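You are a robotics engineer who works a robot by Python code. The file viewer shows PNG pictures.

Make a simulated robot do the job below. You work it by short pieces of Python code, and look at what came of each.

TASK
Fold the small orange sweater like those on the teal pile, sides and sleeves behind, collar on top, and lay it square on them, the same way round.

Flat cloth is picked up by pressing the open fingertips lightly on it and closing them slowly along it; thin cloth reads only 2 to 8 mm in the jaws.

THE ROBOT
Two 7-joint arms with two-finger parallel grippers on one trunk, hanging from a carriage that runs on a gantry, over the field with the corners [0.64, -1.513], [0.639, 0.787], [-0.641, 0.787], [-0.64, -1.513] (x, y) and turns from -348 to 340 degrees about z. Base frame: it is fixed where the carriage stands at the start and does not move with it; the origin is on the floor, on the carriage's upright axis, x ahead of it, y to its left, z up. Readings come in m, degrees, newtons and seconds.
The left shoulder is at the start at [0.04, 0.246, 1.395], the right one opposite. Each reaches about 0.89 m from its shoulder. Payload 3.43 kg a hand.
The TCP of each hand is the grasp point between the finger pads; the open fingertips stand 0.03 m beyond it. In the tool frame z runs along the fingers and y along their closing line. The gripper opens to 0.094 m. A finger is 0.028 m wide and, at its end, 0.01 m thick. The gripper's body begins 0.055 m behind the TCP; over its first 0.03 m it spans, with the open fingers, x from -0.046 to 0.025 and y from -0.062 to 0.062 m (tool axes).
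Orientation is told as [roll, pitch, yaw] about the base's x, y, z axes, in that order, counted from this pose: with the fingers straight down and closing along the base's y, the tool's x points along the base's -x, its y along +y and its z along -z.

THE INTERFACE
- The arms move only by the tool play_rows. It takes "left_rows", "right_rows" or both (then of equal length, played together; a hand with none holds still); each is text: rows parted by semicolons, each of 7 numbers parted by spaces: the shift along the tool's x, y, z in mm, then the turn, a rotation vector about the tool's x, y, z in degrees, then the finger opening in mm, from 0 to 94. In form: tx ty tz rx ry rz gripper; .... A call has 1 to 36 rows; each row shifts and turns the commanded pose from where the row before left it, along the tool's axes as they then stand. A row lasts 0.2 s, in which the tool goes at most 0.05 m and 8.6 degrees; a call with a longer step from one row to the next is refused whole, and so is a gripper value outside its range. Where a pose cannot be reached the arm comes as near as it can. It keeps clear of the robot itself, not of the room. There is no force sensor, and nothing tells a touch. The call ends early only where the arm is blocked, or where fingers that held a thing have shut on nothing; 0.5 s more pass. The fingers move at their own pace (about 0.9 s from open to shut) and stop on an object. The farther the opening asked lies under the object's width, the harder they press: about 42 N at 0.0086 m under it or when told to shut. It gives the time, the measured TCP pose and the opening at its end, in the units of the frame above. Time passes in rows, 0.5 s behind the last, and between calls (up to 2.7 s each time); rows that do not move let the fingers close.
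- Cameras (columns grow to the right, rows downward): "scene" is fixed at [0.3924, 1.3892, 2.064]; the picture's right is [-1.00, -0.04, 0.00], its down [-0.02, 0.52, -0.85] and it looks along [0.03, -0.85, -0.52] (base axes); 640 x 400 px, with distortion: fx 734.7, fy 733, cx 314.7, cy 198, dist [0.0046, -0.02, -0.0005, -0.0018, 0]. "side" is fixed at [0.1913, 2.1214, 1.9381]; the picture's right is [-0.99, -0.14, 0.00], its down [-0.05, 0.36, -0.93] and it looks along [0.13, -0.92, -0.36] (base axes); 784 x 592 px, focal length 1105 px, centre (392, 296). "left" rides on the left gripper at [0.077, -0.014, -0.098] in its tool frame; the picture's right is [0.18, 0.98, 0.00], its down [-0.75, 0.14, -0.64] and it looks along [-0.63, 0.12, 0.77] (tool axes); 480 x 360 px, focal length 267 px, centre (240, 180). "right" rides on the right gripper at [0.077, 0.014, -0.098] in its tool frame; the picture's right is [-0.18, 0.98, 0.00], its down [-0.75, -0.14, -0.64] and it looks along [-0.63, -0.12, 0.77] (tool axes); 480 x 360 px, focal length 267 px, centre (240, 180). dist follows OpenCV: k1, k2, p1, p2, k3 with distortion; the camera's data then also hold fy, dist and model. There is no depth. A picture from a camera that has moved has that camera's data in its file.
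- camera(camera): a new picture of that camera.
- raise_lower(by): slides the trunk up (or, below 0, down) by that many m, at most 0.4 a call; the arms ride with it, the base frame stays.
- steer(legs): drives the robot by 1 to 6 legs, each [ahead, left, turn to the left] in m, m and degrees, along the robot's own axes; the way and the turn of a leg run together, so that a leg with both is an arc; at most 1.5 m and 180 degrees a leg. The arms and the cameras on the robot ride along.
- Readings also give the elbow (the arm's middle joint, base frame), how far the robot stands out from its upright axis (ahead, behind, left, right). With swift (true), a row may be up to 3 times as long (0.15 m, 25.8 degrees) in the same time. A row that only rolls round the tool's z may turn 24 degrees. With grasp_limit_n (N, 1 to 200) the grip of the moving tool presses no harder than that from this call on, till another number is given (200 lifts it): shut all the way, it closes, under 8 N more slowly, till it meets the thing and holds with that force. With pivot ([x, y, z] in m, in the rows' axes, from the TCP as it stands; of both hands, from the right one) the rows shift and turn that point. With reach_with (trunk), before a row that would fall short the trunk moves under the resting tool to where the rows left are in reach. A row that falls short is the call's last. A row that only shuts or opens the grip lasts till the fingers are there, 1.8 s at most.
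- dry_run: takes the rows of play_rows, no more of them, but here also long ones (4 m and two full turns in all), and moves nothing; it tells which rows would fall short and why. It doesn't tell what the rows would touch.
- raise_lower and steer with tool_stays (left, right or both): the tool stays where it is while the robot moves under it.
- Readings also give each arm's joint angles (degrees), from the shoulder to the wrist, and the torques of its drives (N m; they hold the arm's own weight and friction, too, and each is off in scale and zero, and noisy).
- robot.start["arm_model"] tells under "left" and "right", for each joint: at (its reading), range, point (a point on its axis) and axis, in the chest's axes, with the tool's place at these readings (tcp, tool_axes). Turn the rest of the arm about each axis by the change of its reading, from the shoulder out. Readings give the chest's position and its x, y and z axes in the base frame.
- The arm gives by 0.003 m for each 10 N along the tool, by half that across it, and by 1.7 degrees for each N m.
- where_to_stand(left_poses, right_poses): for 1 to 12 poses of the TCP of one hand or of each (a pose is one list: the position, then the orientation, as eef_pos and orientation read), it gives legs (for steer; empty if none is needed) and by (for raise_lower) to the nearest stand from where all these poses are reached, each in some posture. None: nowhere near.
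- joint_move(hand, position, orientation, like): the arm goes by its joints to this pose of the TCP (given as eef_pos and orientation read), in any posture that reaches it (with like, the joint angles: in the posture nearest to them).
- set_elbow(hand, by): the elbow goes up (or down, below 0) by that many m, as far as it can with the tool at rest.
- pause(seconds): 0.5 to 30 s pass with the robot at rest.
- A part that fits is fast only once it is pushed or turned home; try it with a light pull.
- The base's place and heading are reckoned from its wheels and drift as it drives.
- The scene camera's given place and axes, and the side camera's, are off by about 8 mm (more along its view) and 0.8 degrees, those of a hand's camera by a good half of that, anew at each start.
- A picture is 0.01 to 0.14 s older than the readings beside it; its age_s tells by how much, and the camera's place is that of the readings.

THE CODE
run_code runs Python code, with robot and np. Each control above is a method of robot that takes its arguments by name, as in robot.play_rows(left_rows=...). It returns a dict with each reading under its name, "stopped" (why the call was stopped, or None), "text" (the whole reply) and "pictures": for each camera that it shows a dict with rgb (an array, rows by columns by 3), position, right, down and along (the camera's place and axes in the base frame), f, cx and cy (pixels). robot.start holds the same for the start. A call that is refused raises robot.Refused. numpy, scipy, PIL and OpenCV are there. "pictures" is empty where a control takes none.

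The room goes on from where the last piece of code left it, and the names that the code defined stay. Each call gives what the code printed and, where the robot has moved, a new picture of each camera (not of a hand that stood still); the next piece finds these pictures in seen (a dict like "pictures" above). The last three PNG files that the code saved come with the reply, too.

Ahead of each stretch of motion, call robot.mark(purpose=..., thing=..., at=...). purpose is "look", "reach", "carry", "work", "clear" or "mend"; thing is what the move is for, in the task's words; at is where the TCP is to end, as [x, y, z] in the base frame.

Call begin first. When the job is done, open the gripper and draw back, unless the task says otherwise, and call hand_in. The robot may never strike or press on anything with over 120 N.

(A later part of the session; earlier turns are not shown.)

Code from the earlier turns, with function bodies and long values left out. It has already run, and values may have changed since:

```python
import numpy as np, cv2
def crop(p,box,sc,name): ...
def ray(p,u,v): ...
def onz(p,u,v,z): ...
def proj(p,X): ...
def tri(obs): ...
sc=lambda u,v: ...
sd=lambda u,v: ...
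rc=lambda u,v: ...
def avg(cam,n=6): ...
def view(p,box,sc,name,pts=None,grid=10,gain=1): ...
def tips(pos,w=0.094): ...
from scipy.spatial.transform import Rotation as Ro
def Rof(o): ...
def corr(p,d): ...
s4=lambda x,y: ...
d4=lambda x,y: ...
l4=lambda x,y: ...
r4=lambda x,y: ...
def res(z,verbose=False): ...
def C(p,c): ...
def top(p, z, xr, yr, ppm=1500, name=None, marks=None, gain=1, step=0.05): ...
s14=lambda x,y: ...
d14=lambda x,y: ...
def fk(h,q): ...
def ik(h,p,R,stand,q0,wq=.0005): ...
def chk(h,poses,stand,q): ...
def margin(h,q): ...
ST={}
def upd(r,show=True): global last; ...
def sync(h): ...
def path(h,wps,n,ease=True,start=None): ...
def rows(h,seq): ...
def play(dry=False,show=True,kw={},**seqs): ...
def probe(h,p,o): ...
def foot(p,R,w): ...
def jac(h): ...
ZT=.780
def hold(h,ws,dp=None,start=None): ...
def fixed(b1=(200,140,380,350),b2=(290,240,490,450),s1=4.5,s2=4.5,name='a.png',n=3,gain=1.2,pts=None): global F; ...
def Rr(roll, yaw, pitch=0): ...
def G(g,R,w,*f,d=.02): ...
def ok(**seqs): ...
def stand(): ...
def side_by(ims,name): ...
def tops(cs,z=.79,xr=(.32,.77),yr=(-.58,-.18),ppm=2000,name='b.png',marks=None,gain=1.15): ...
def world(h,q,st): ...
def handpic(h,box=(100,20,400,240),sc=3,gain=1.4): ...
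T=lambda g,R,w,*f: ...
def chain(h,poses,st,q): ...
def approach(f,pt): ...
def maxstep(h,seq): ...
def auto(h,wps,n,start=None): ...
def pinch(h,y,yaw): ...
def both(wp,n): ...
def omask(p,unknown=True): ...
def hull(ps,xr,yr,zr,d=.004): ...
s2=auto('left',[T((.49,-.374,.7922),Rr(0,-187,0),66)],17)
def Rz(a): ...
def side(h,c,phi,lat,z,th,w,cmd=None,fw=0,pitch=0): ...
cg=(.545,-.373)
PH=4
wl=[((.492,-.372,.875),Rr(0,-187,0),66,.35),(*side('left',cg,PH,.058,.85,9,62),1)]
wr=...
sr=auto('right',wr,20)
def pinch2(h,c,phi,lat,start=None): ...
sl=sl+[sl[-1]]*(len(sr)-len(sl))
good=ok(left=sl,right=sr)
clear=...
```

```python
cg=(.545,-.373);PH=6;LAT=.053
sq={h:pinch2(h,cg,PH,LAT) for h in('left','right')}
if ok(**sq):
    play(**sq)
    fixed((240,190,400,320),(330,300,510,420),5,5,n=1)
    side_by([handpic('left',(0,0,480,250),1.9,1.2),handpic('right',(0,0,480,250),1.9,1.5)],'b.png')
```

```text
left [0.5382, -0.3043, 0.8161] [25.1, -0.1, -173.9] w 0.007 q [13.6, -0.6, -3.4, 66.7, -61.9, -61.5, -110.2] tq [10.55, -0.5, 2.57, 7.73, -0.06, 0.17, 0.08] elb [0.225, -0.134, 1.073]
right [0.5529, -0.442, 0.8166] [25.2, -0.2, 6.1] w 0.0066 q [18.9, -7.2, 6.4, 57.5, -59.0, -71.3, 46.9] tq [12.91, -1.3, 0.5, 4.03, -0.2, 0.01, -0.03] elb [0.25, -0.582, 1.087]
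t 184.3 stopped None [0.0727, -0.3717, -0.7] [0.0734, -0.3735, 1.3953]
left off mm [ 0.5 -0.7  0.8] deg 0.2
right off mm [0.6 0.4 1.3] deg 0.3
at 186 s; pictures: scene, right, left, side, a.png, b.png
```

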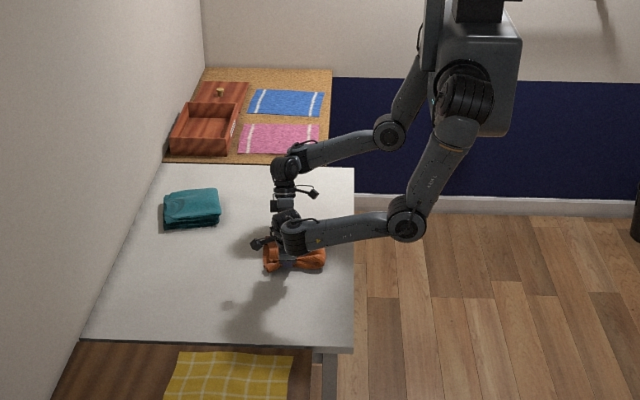

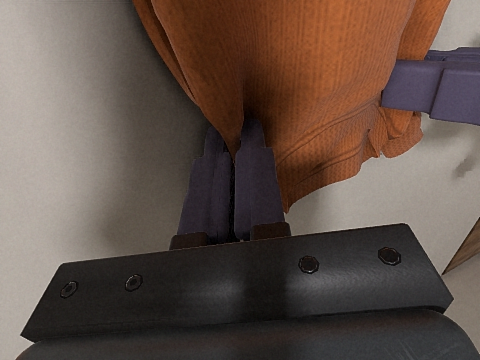

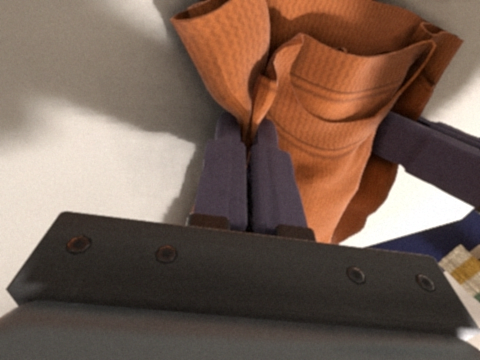

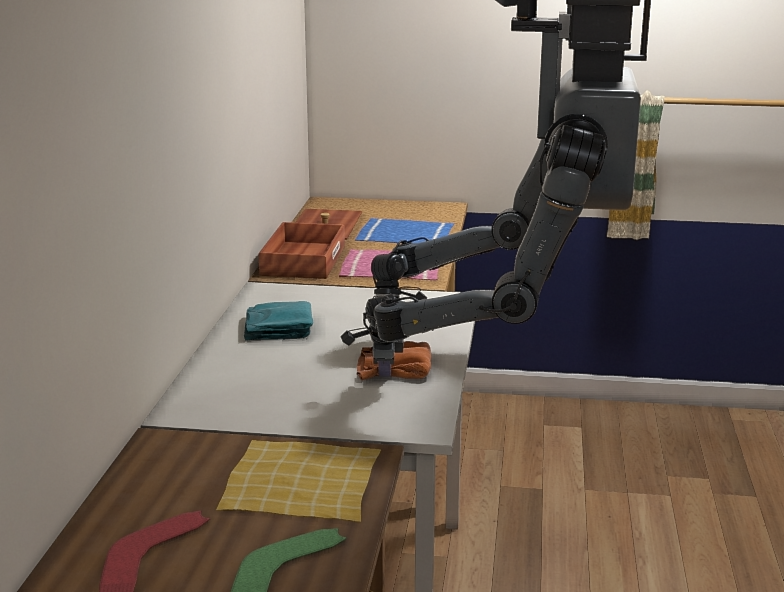

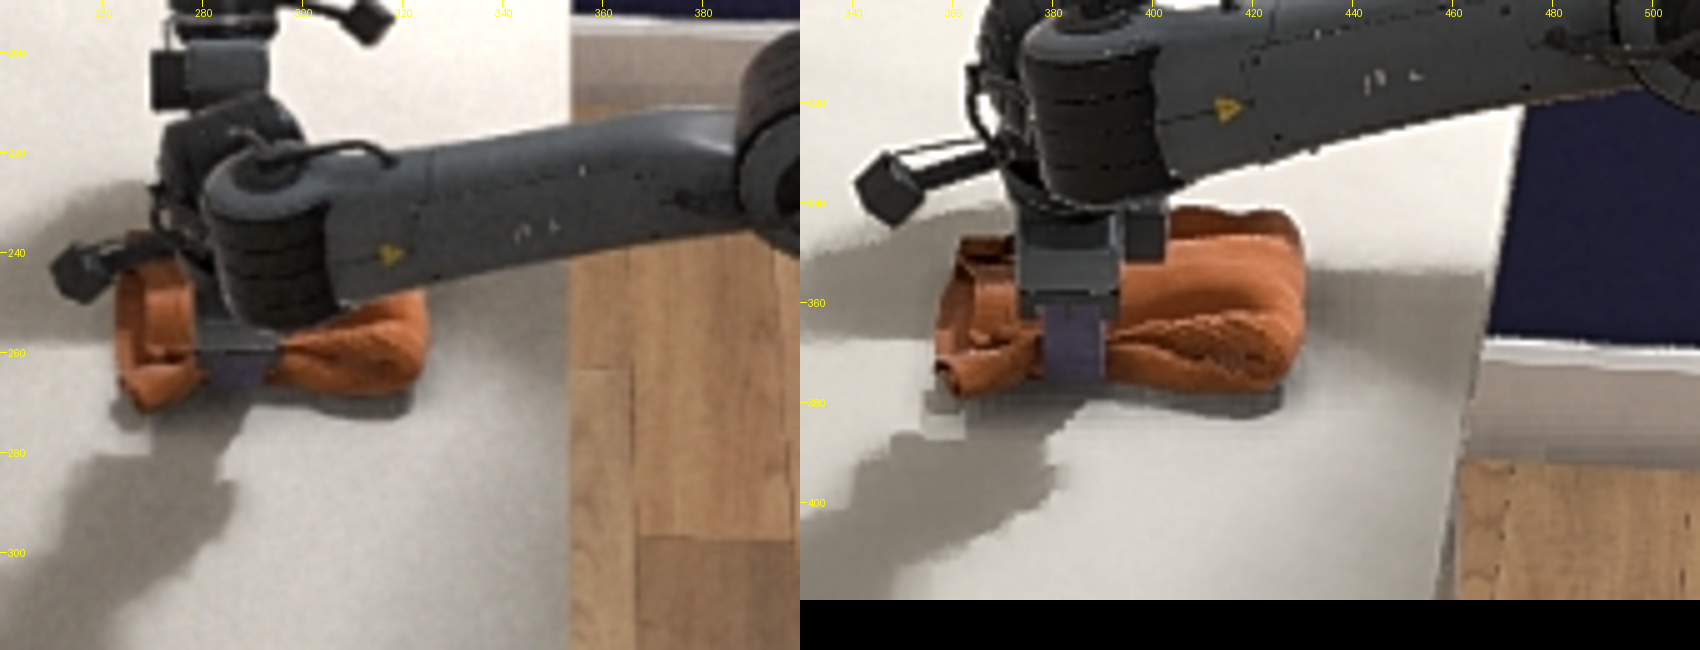

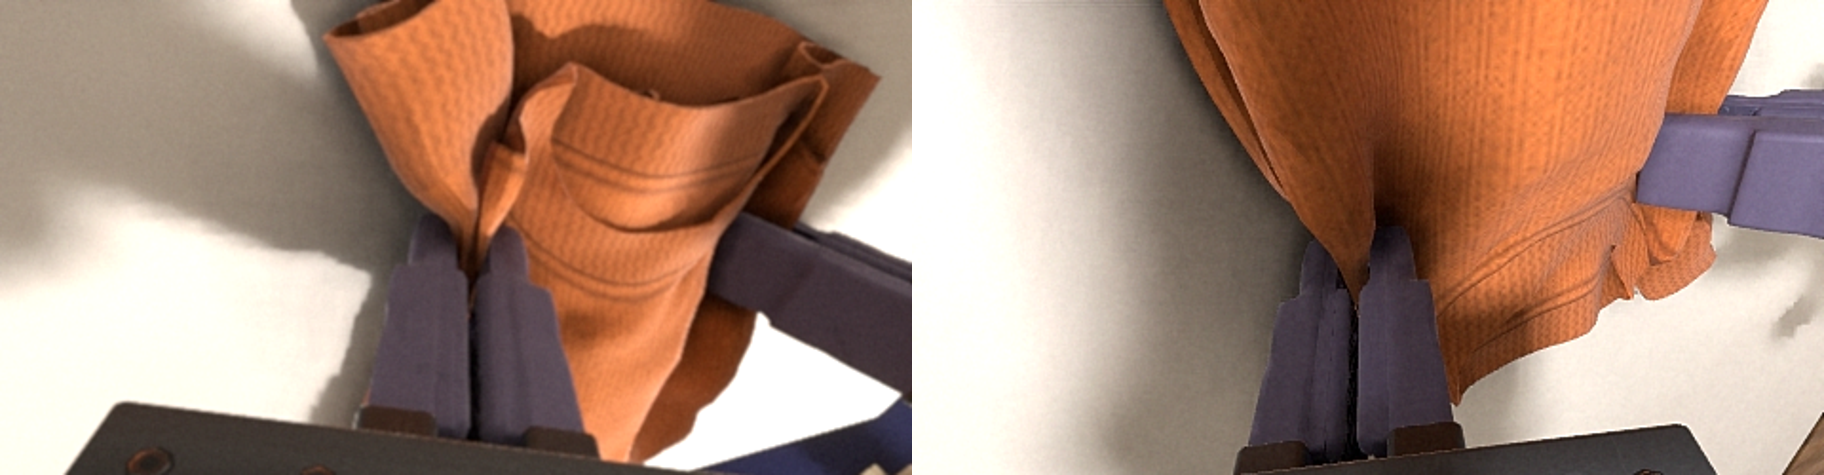

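```python
robot.mark(purpose='carry',thing="the folded sweater onto the teal pile",at=[.885,-.573,.86])
sq={h:path(h,[side(h,cg,PH,LAT+.002,.905,28,9,cmd=0)],11) for h in('left','right')}
if ok(**sq):
    play(**sq)
    fixed((240,170,400,300),(330,270,510,400),5,5,n=1)
    side_by([handpic('left',(0,0,480,250),1.9,1.2),handpic('right',(0,0,480,250),1.9,1.5)],'b.png')
```

```text
left [0.5377, -0.3, 0.9295] [28.0, -0.1, -174.0] w 0.0066 q [38.6, 31.2, -54.9, 88.4, -67.9, -21.5, -52.0] tq [13.36, 1.01, 9.11, 5.59, 0.42, 0.43, 0.04] elb [0.32, 0.024, 1.169]
right [0.5523, -0.4461, 0.9295] [27.8, -0.1, 5.9] w 0.0066 q [49.2, 28.3, -66.0, 79.3, -68.2, -11.0, 118.7] tq [18.96, 1.58, 8.88, 2.58, 0.45, 0.59, 0.02] elb [0.354, -0.758, 1.2009]
t 192.5 stopped None [0.0726, -0.3718, -0.7] [0.0731, -0.3735, 1.3947]
left off mm [0.3 0.3 0.1] deg 0.1
right off mm [-0.3 -0.4  0.1] deg 0.2
at 193 s; pictures: scene, right, left, side, a.png, b.png
```

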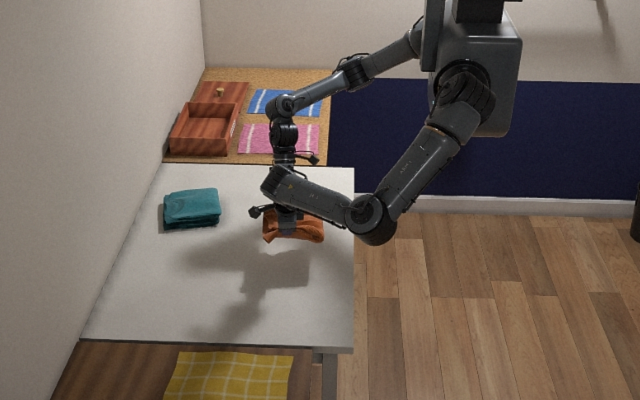

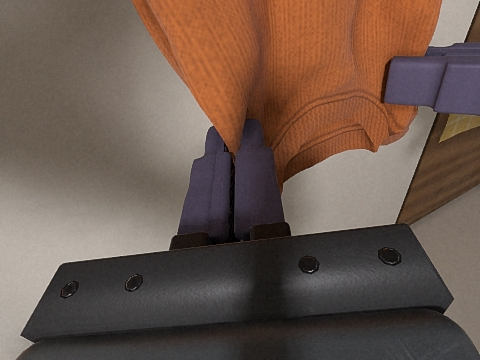

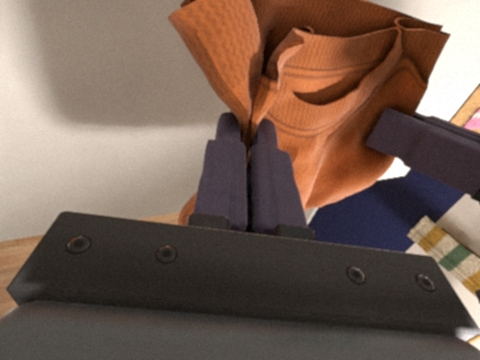

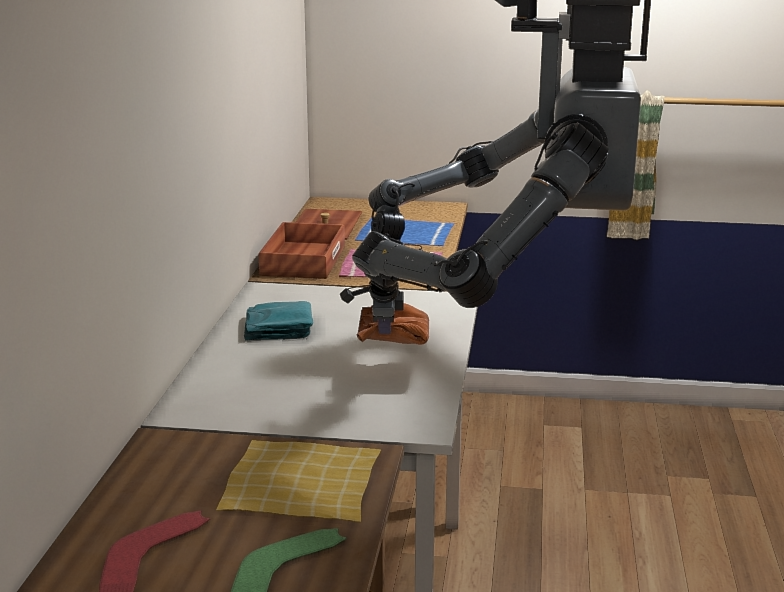

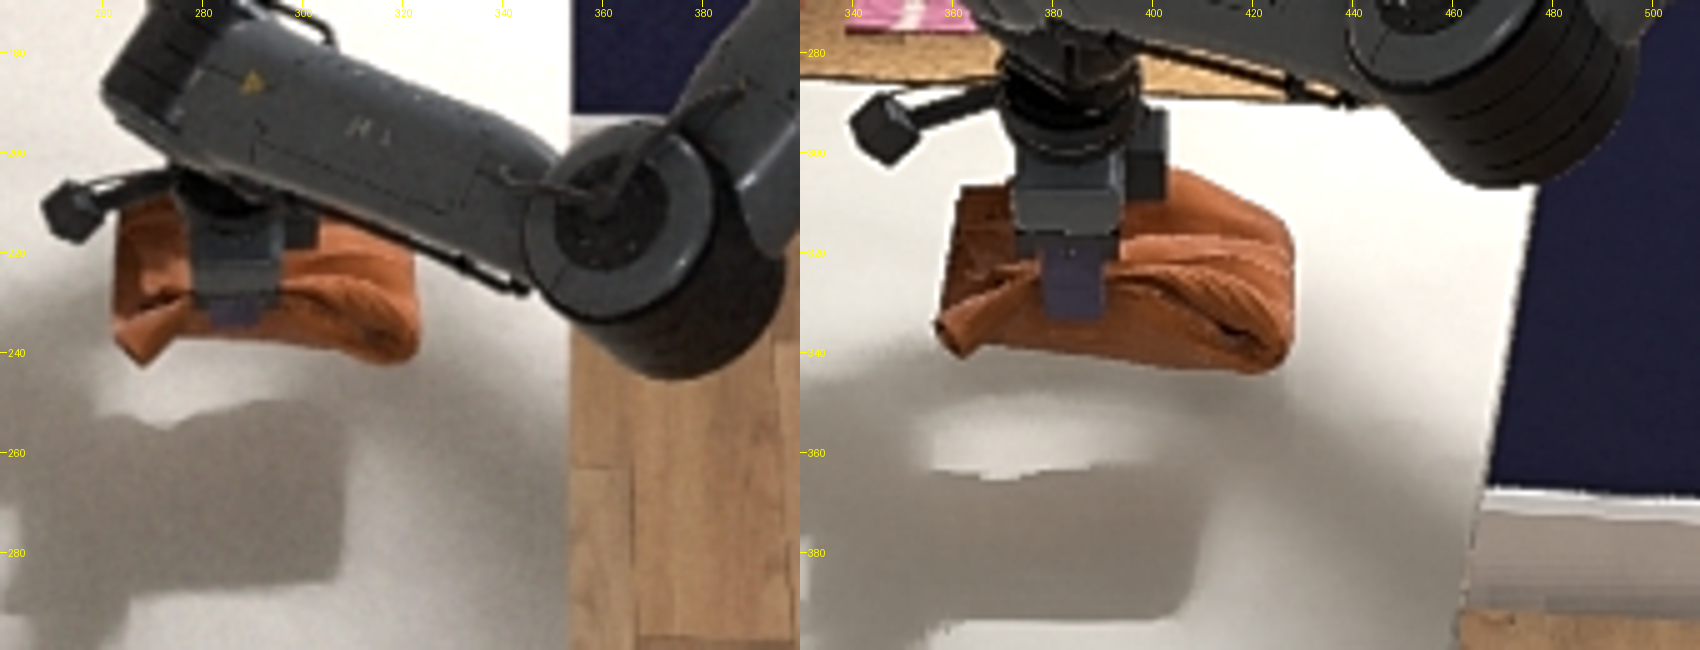

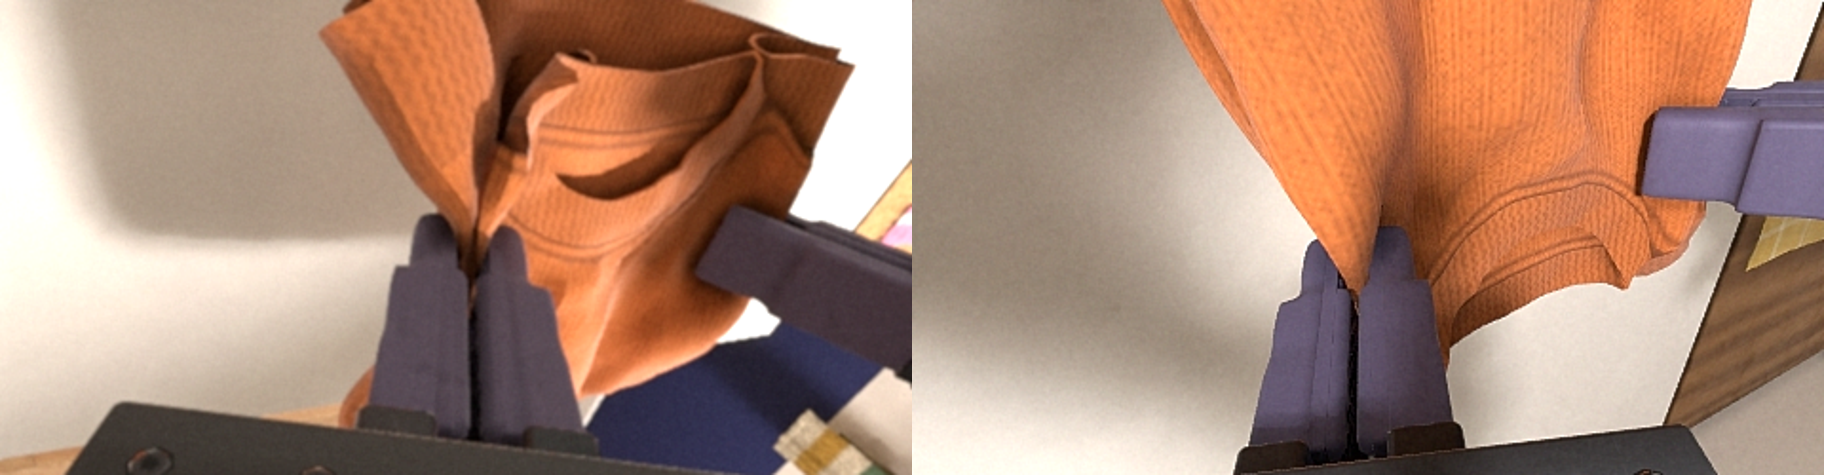

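```python
r=robot.steer(legs=[[.335,-.200,0]]);upd(r);sync('left');sync('right')
tp=sum([foot(ST[h]['p'],ST[h]['R'],.008) for h in ST],[])
fixed((130,130,270,250),(210,240,370,370),6,5.5,n=2,pts=tp,gain=1.3)
H={c:C(avg(c,2),c) for c in('left','right')}
PC=np.array([.861,-.581]);PHP=13.5
rect=[np.r_[PC,0]+Rz(PHP)@[a*.0865,b*.083,0] for a in(1,-1) for b in(1,-1)]
side_by([top(H[c],.812,(.70,1.03),(-.74,-.42),ppm=2700,gain=1.25,step=.02,marks=rect) for c in H],'b.png')
```

```text
left [0.8694, -0.4954, 0.9292] [28.0, -0.1, -173.6] w 0.0066 q [38.6, 31.2, -55.0, 88.5, -67.9, -21.6, -52.0] tq [12.75, 1.18, 8.92, 5.92, 0.44, 0.42, 0.04] elb [0.65, -0.173, 1.169]
right [0.8855, -0.6407, 0.9288] [27.8, -0.2, 6.3] w 0.0066 q [49.2, 28.3, -66.1, 79.2, -68.2, -11.0, 118.6] tq [18.37, 1.74, 8.75, 2.89, 0.57, 0.51, 0.0] elb [0.6891, -0.954, 1.2]
t 196.0 stopped None [0.4044, -0.5729, -0.0] [0.4059, -0.5718, 1.3947]
at 198 s; pictures: scene, right, left, side, a.png, b.png
```

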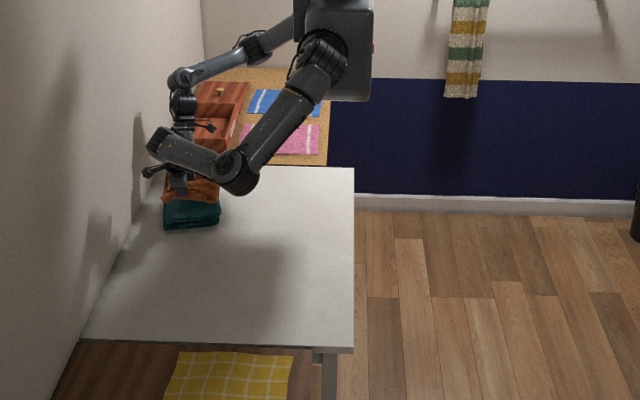

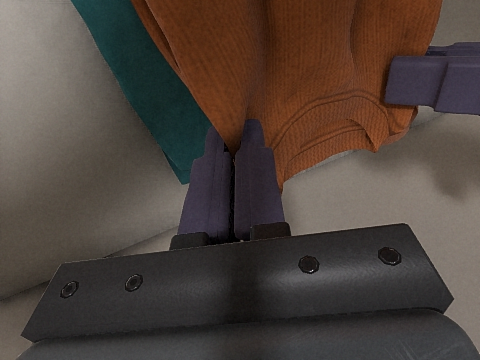

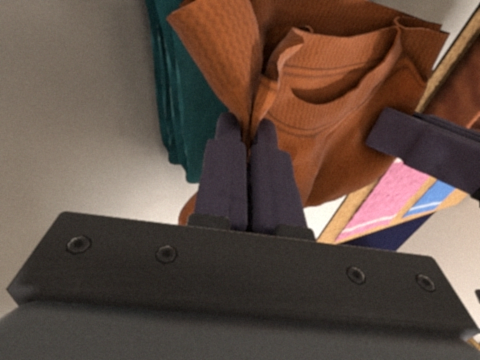

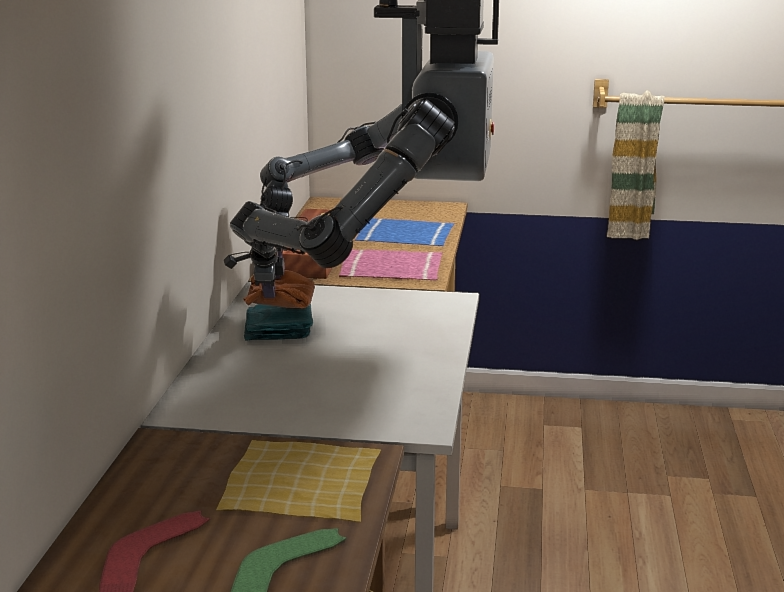

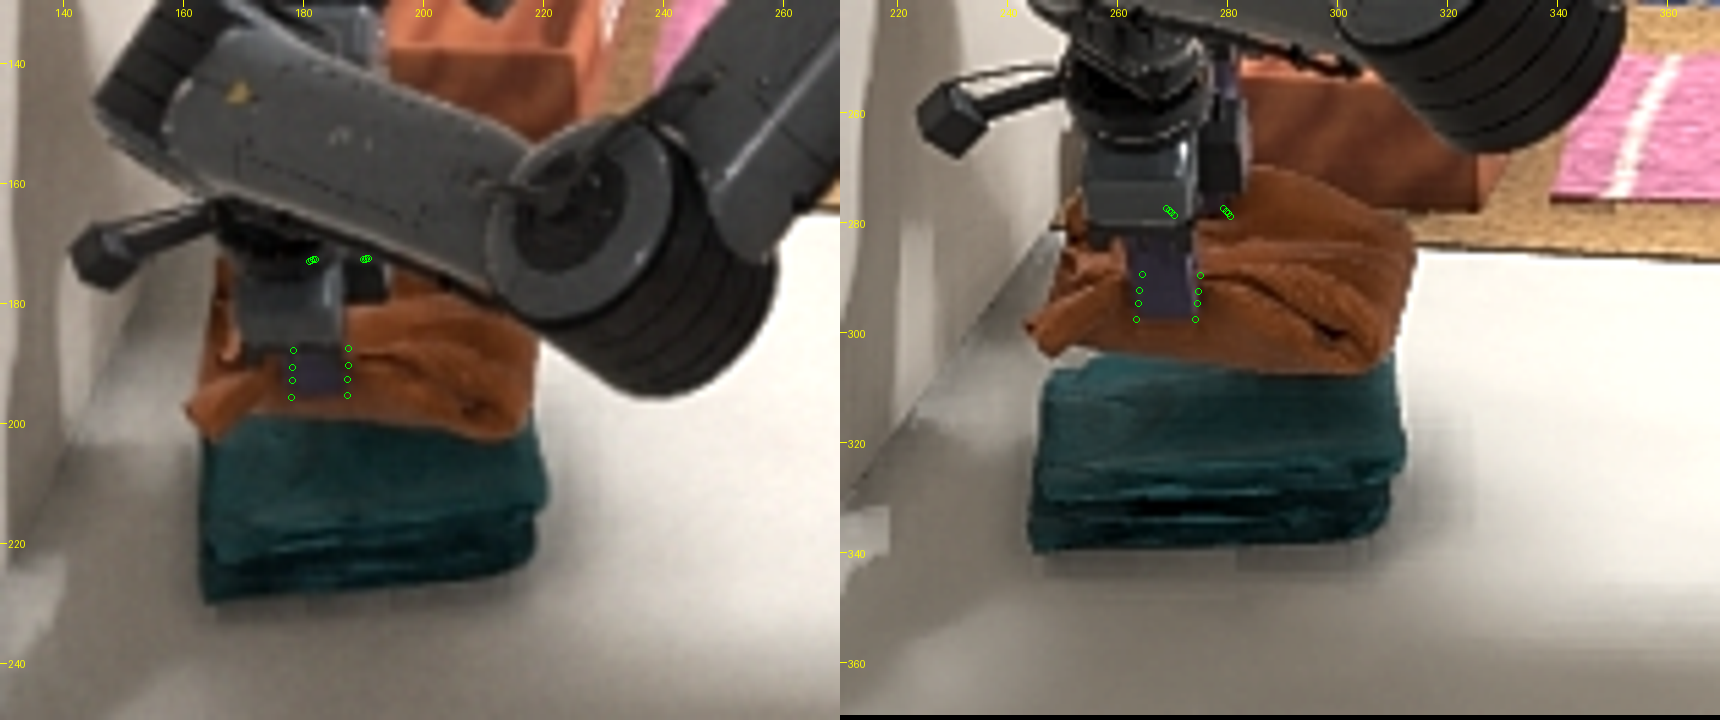

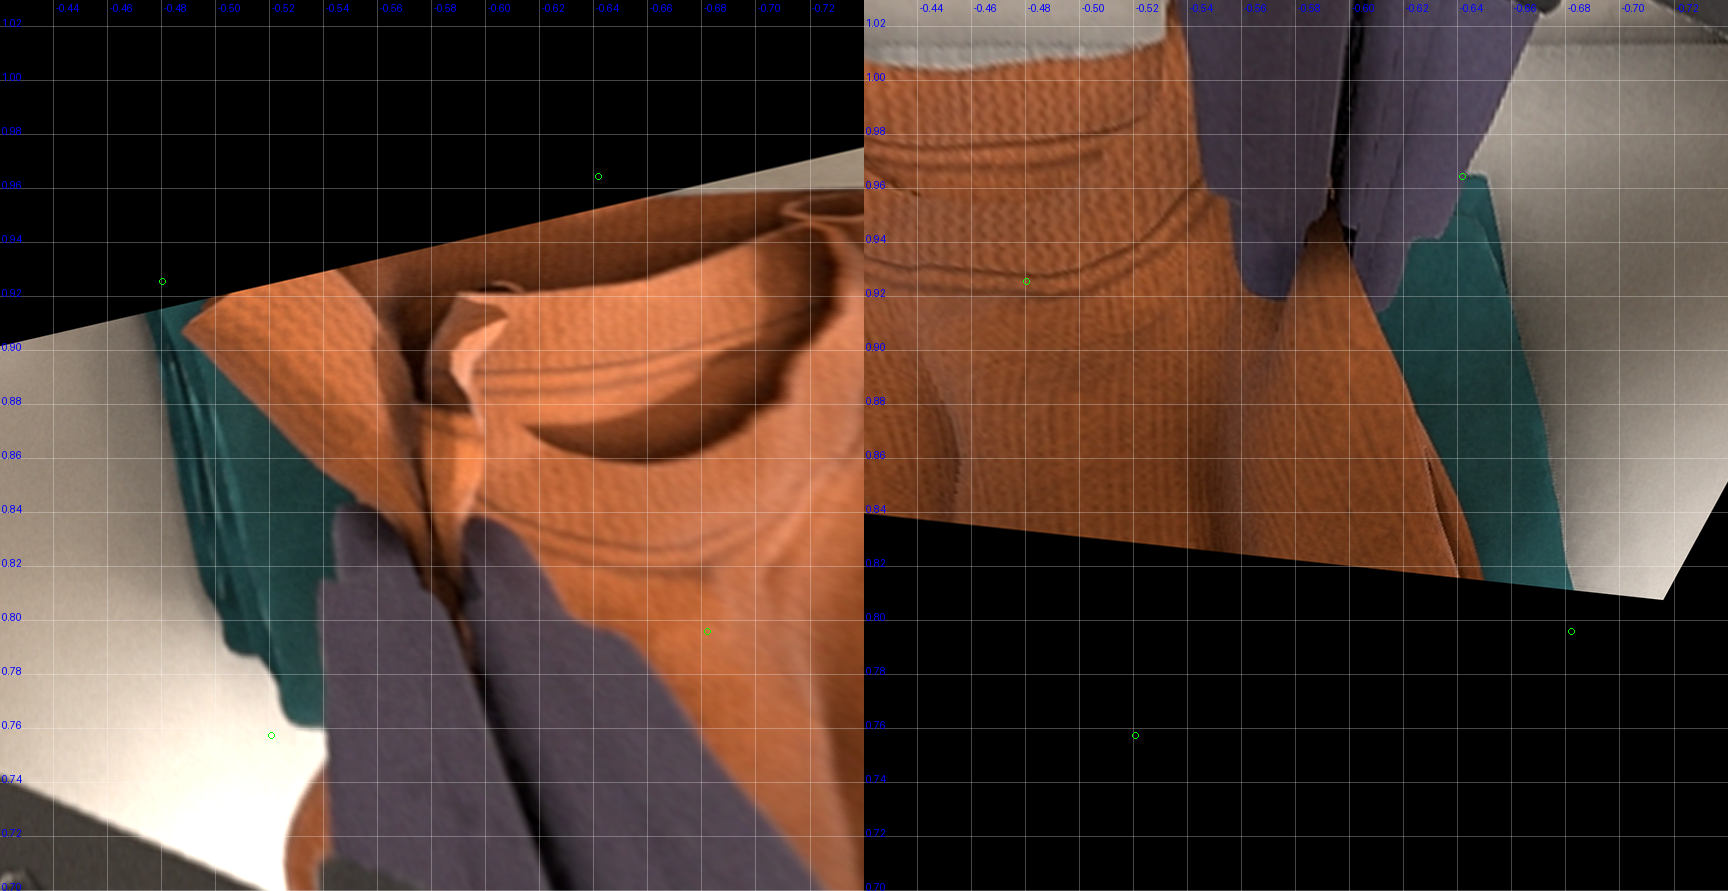

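```python
cp=(.882,-.580)
s1={h:path(h,[side(h,cp,PHP,.056,.888,30,9,cmd=0),side(h,cp,PHP,.056,.868,33,9,cmd=0)],10) for h in('left','right')}
s2={h:path(h,[side(h,cp,PHP,.057,.839,45,9,cmd=0)],7,start=s1[h][-1]) for h in s1}
s3={h:path(h,[side(h,cp,PHP,.11,.853,45,22),side(h,cp,PHP,.125,.93,35,30)],9,start=s2[h][-1]) for h in s1}
if ok(**{h:s1[h]+s2[h]+s3[h] for h in s1}):
    play(**s1)
    fixed((130,150,250,250),(210,260,350,370),7,6.3,n=2,gain=1.4)
    H={c:C(avg(c,1),c) for c in('left','right')}
    side_by([top(H[c],.83,(.74,1.0),(-.72,-.44),ppm=3000,gain=1.25,step=.02,marks=rect) for c in H],'b.png')
```

```text
left [0.8644, -0.5058, 0.8909] [32.9, 0.0, -166.5] w 0.0066 q [31.8, 31.5, -54.7, 87.3, -55.7, -21.5, -54.9] tq [12.59, 1.15, 8.0, 6.38, 0.51, 0.63, 0.09] elb [0.622, -0.171, 1.147]
right [0.9003, -0.6542, 0.8906] [32.8, 0.1, 13.6] w 0.0066 q [50.2, 24.4, -68.5, 63.0, -66.9, -0.3, 101.2] tq [20.01, 1.46, 7.73, 2.31, 0.27, 0.8, -0.06] elb [0.6989, -0.932, 1.198]
t 200.9 stopped None [0.4046, -0.5731, -0.0] [0.4062, -0.572, 1.3947]
left off mm [0.2 0.2 0.2] deg 0.1
right off mm [ 0.5 -0.2 -0.1] deg 0.2
at 202 s; pictures: scene, right, left, side, a.png, b.png
```

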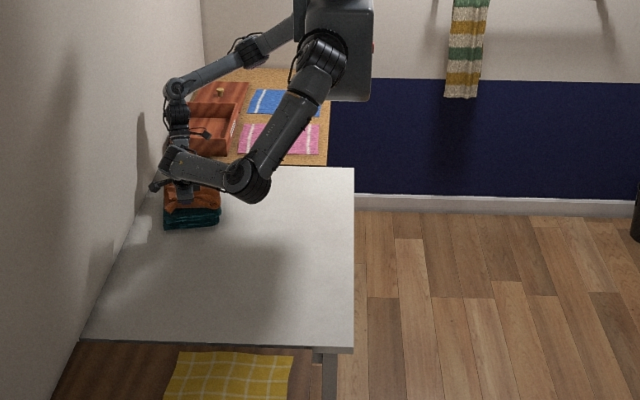

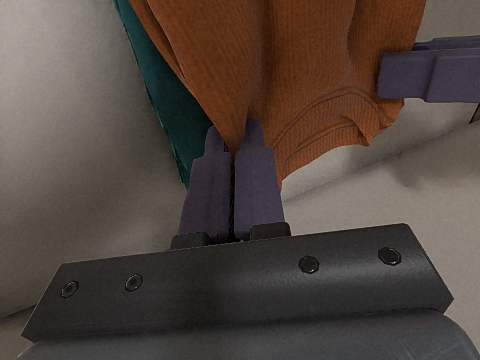

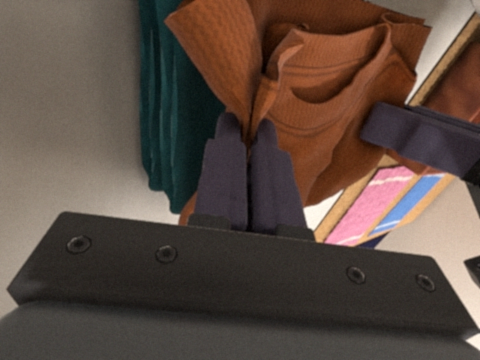

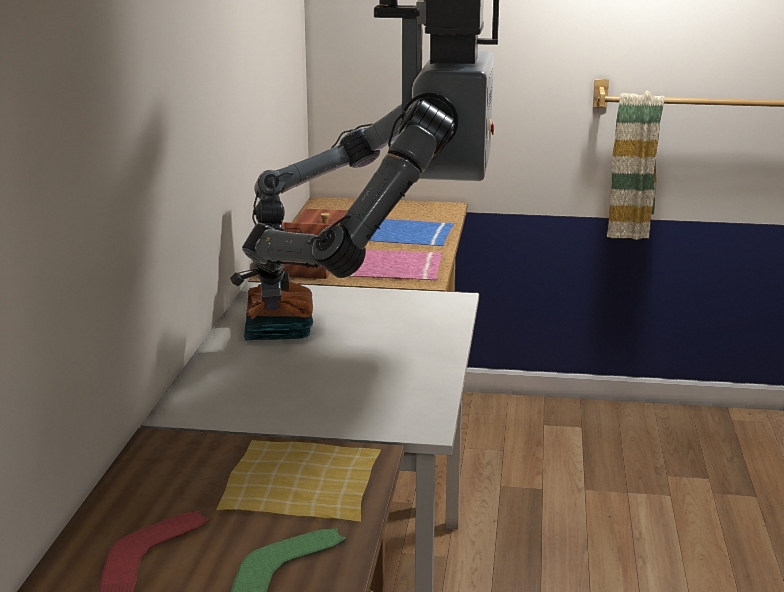

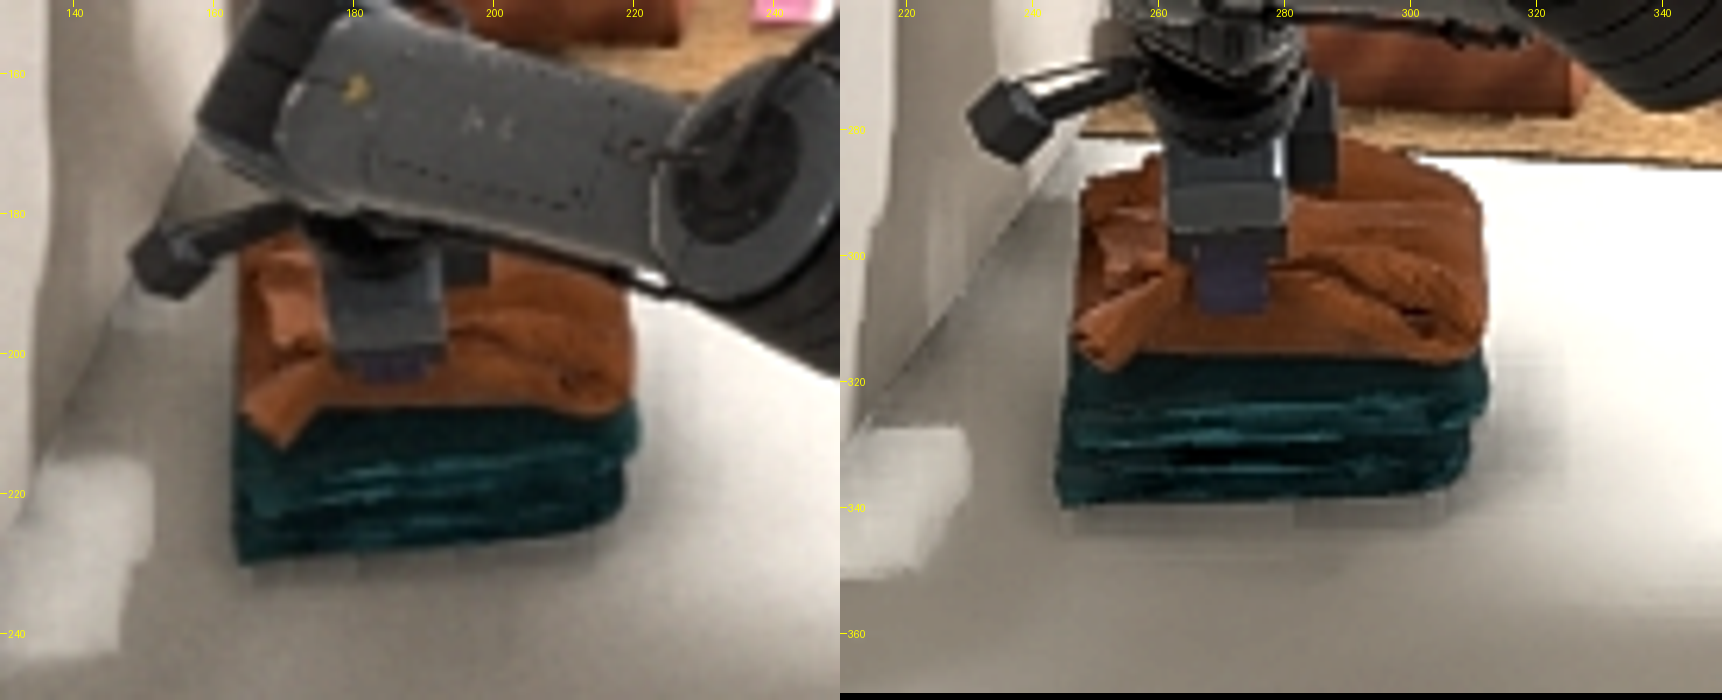

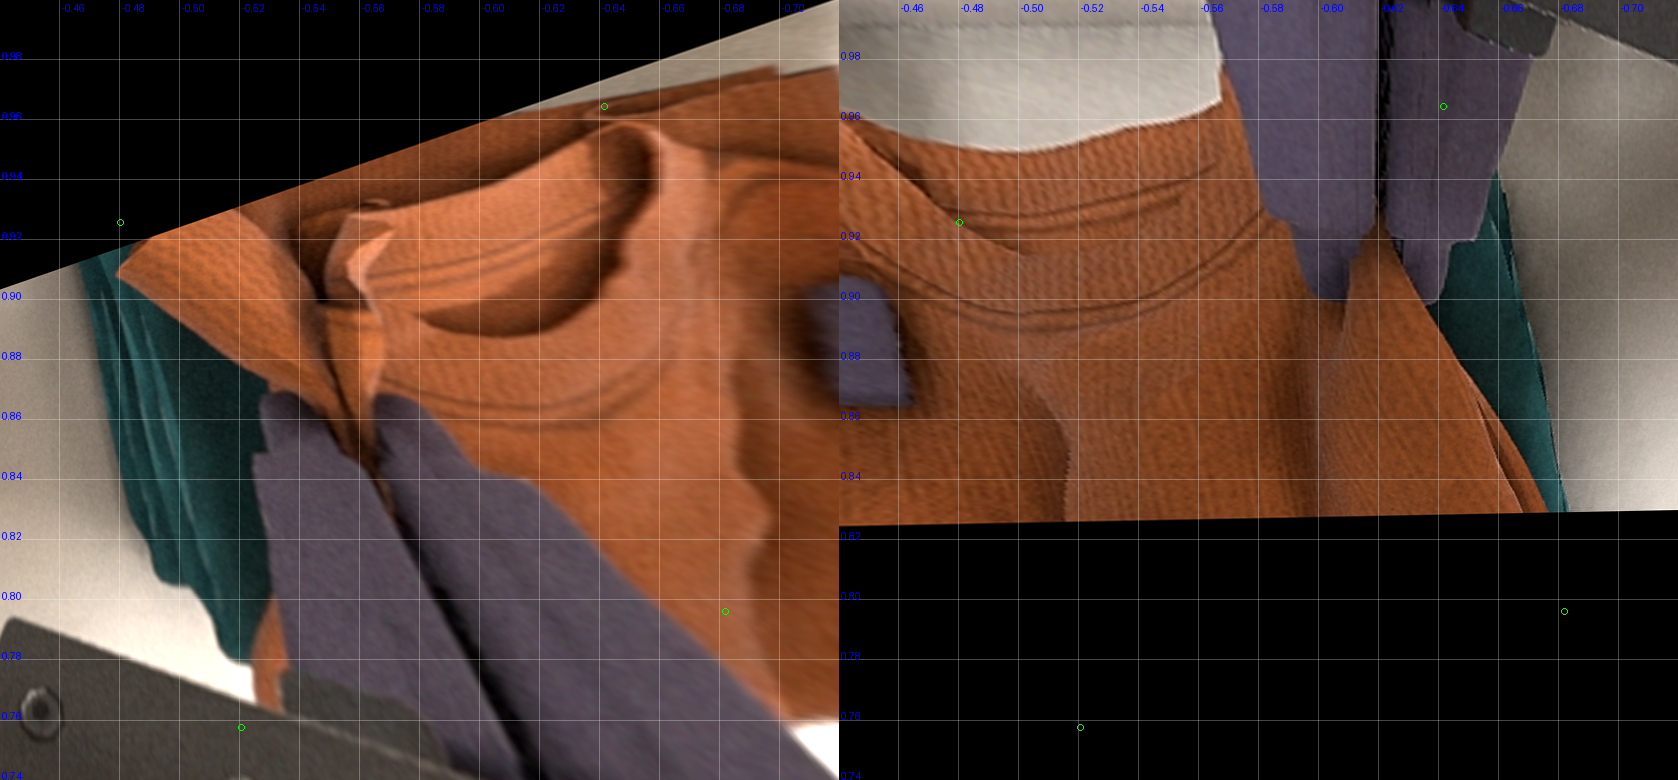

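```python
s2={h:path(h,[side(h,cp,PHP,.061,.840,46,9,cmd=0)],8) for h in s1}
if ok(**s2):
    play(**s2)
    fixed((130,150,250,250),(210,260,350,370),7,6.3,n=2,gain=1.4)
    side_by([handpic('left',(0,0,480,250),1.9,1.2),handpic('right',(0,0,480,250),1.9,1.7)],'b.png')
```

```text
left [0.8626, -0.4968, 0.8579] [46.0, -0.1, -166.6] w 0.0066 q [25.3, 33.0, -52.7, 80.7, -44.8, -5.3, -67.5] tq [10.64, 2.42, 7.45, 5.82, 0.41, 0.55, 0.07] elb [0.591, -0.162, 1.134]
right [0.9025, -0.6632, 0.8582] [45.9, -0.1, 13.5] w 0.0066 q [49.3, 19.9, -69.7, 43.8, -65.4, 18.2, 86.6] tq [19.04, 2.47, 6.27, 1.21, -0.14, 0.69, -0.03] elb [0.701, -0.907, 1.189]
t 207.6 stopped None [0.4046, -0.5731, -0.0] [0.4063, -0.572, 1.3947]
left off mm [ 0.6 -0.1  0.3] deg 0.1
right off mm [0.5 0.1 0.6] deg 0.1
at 210 s; pictures: scene, right, left, side, a.png, b.png
```

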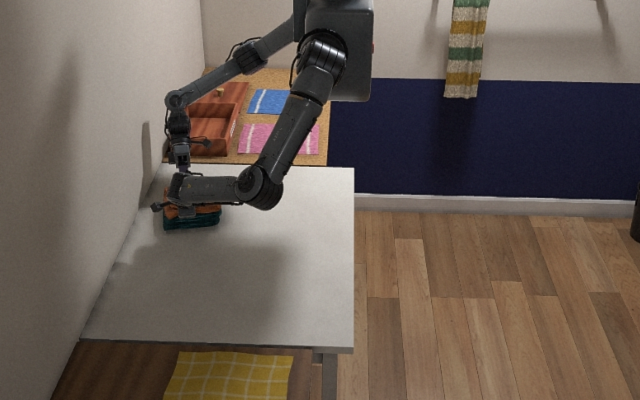

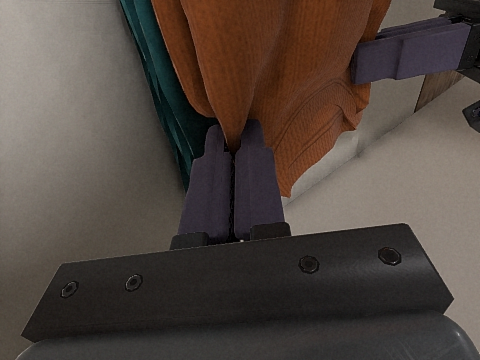

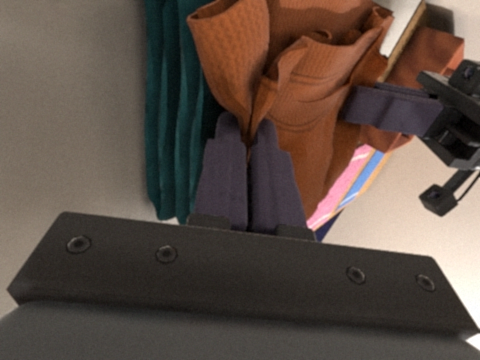

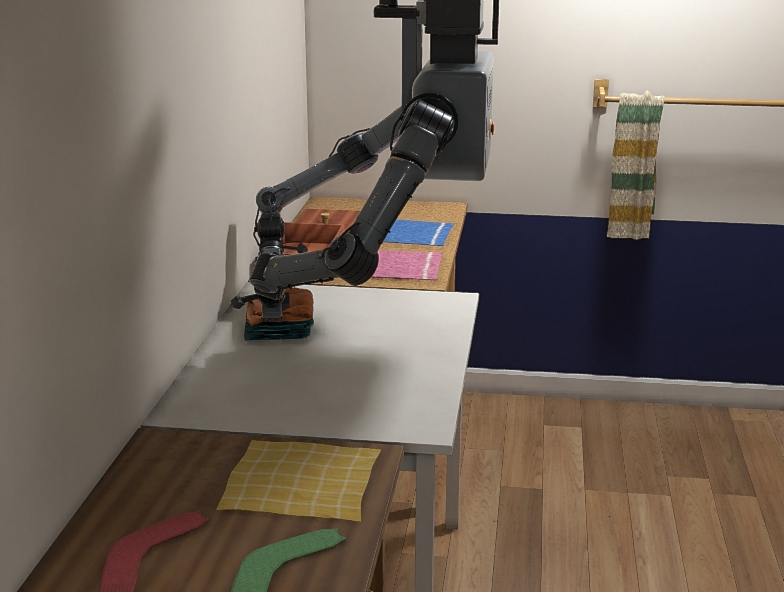

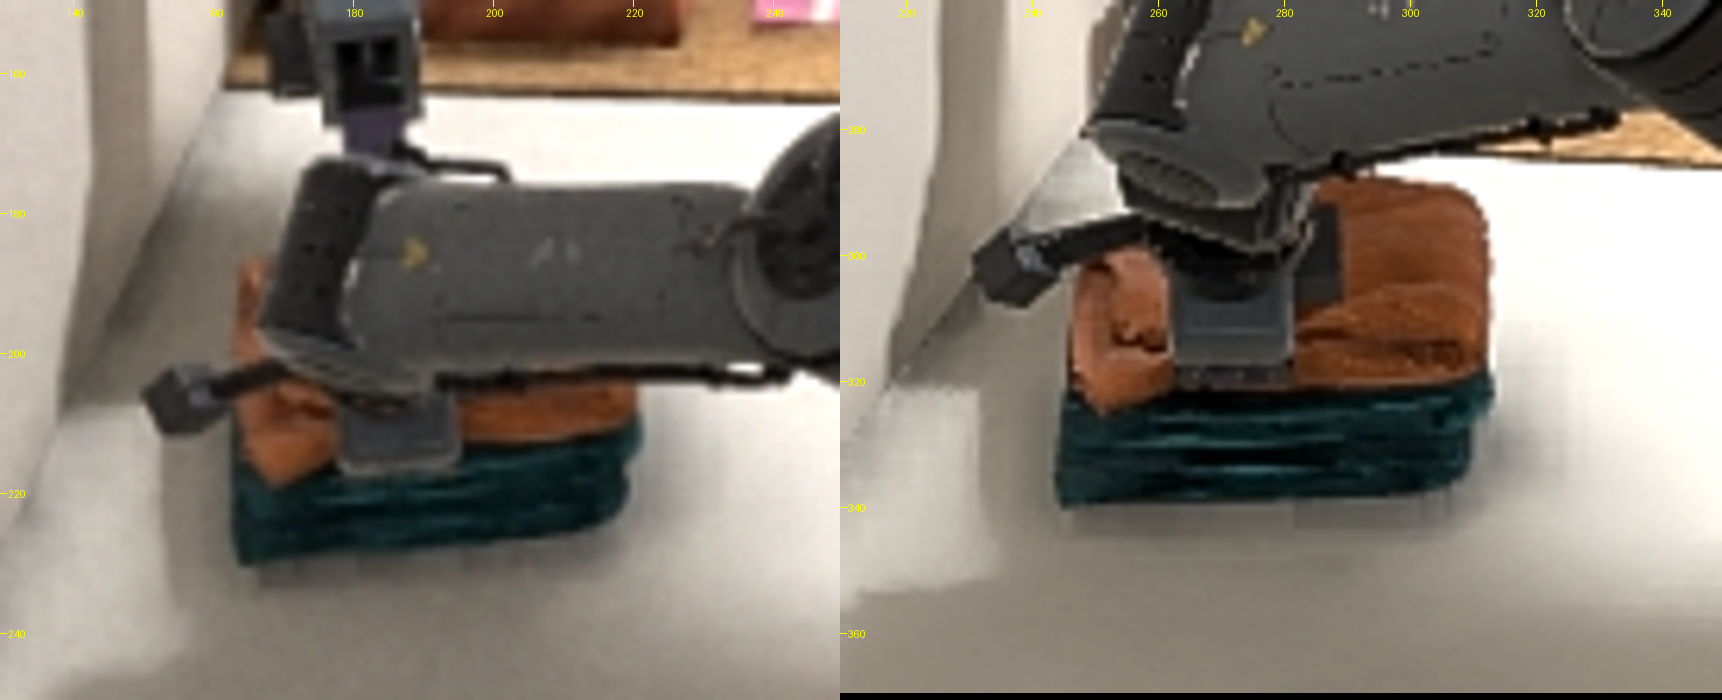

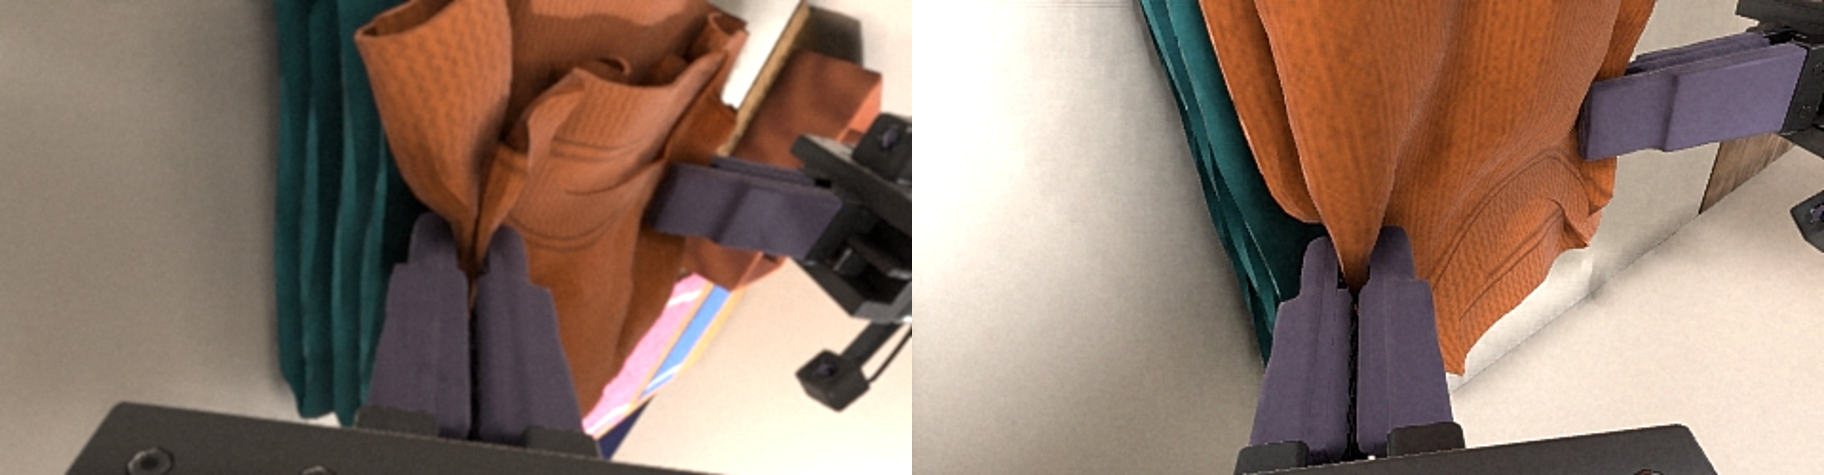

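```python
robot.mark(purpose='clear',thing="the folded sweater on the pile",at=[.86,-.585,.95])
sq={}
for h in('left','right'):
    s=[]
    for w in(16,24,24):
        d=(w-9)/1000;p,R,_=side(h,cp,PHP,.061-d*np.cos(np.radians(46)),.840+d*np.sin(np.radians(46)),46,w);s.append(dict(p=p,R=R,w=w))
    s+=path(h,[side(h,cp,PHP,.098,.852,46,24),side(h,cp,PHP,.118,.885,40,28),side(h,cp,PHP,.115,.935,28,40,fw=-.015)],14,start=s[-1])
    sq[h]=s
if ok(**sq):
    play(**sq)
    fixed((130,150,250,250),(210,260,350,370),7,6.3,n=2,gain=1.4)
    H={c:C(avg(c,2),c) for c in('left','right')}
    side_by([top(H[c],.835,(.72,1.0),(-.72,-.44),ppm=3000,gain=1.25,step=.02,marks=rect) for c in H],'b.png')
```

```text
left [0.8335, -0.4402, 0.9519] [28.2, 0.3, -166.5] w 0.0399 q [32.7, 43.4, -51.5, 103.9, -66.0, -21.8, -42.6] tq [11.27, 2.61, 8.77, 5.08, 0.55, 0.41, 0.02] elb [0.606, -0.111, 1.184]
right [0.9018, -0.7271, 0.9522] [28.1, 0.0, 13.5] w 0.0406 q [55.7, 36.2, -69.8, 76.7, -72.4, 0.8, 108.0] tq [18.82, 3.54, 9.24, 1.32, 0.32, 0.64, -0.05] elb [0.692, -0.995, 1.24]
t 214.0 stopped None [0.4046, -0.5731, -0.0] [0.4062, -0.572, 1.3945]
left off mm [ 0.3  0.6 -0.2] deg 0.4
right off mm [ 0.1 -0.9  0.1] deg 0.1
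at 214 s; pictures: scene, right, left, side, a.png, b.png
```

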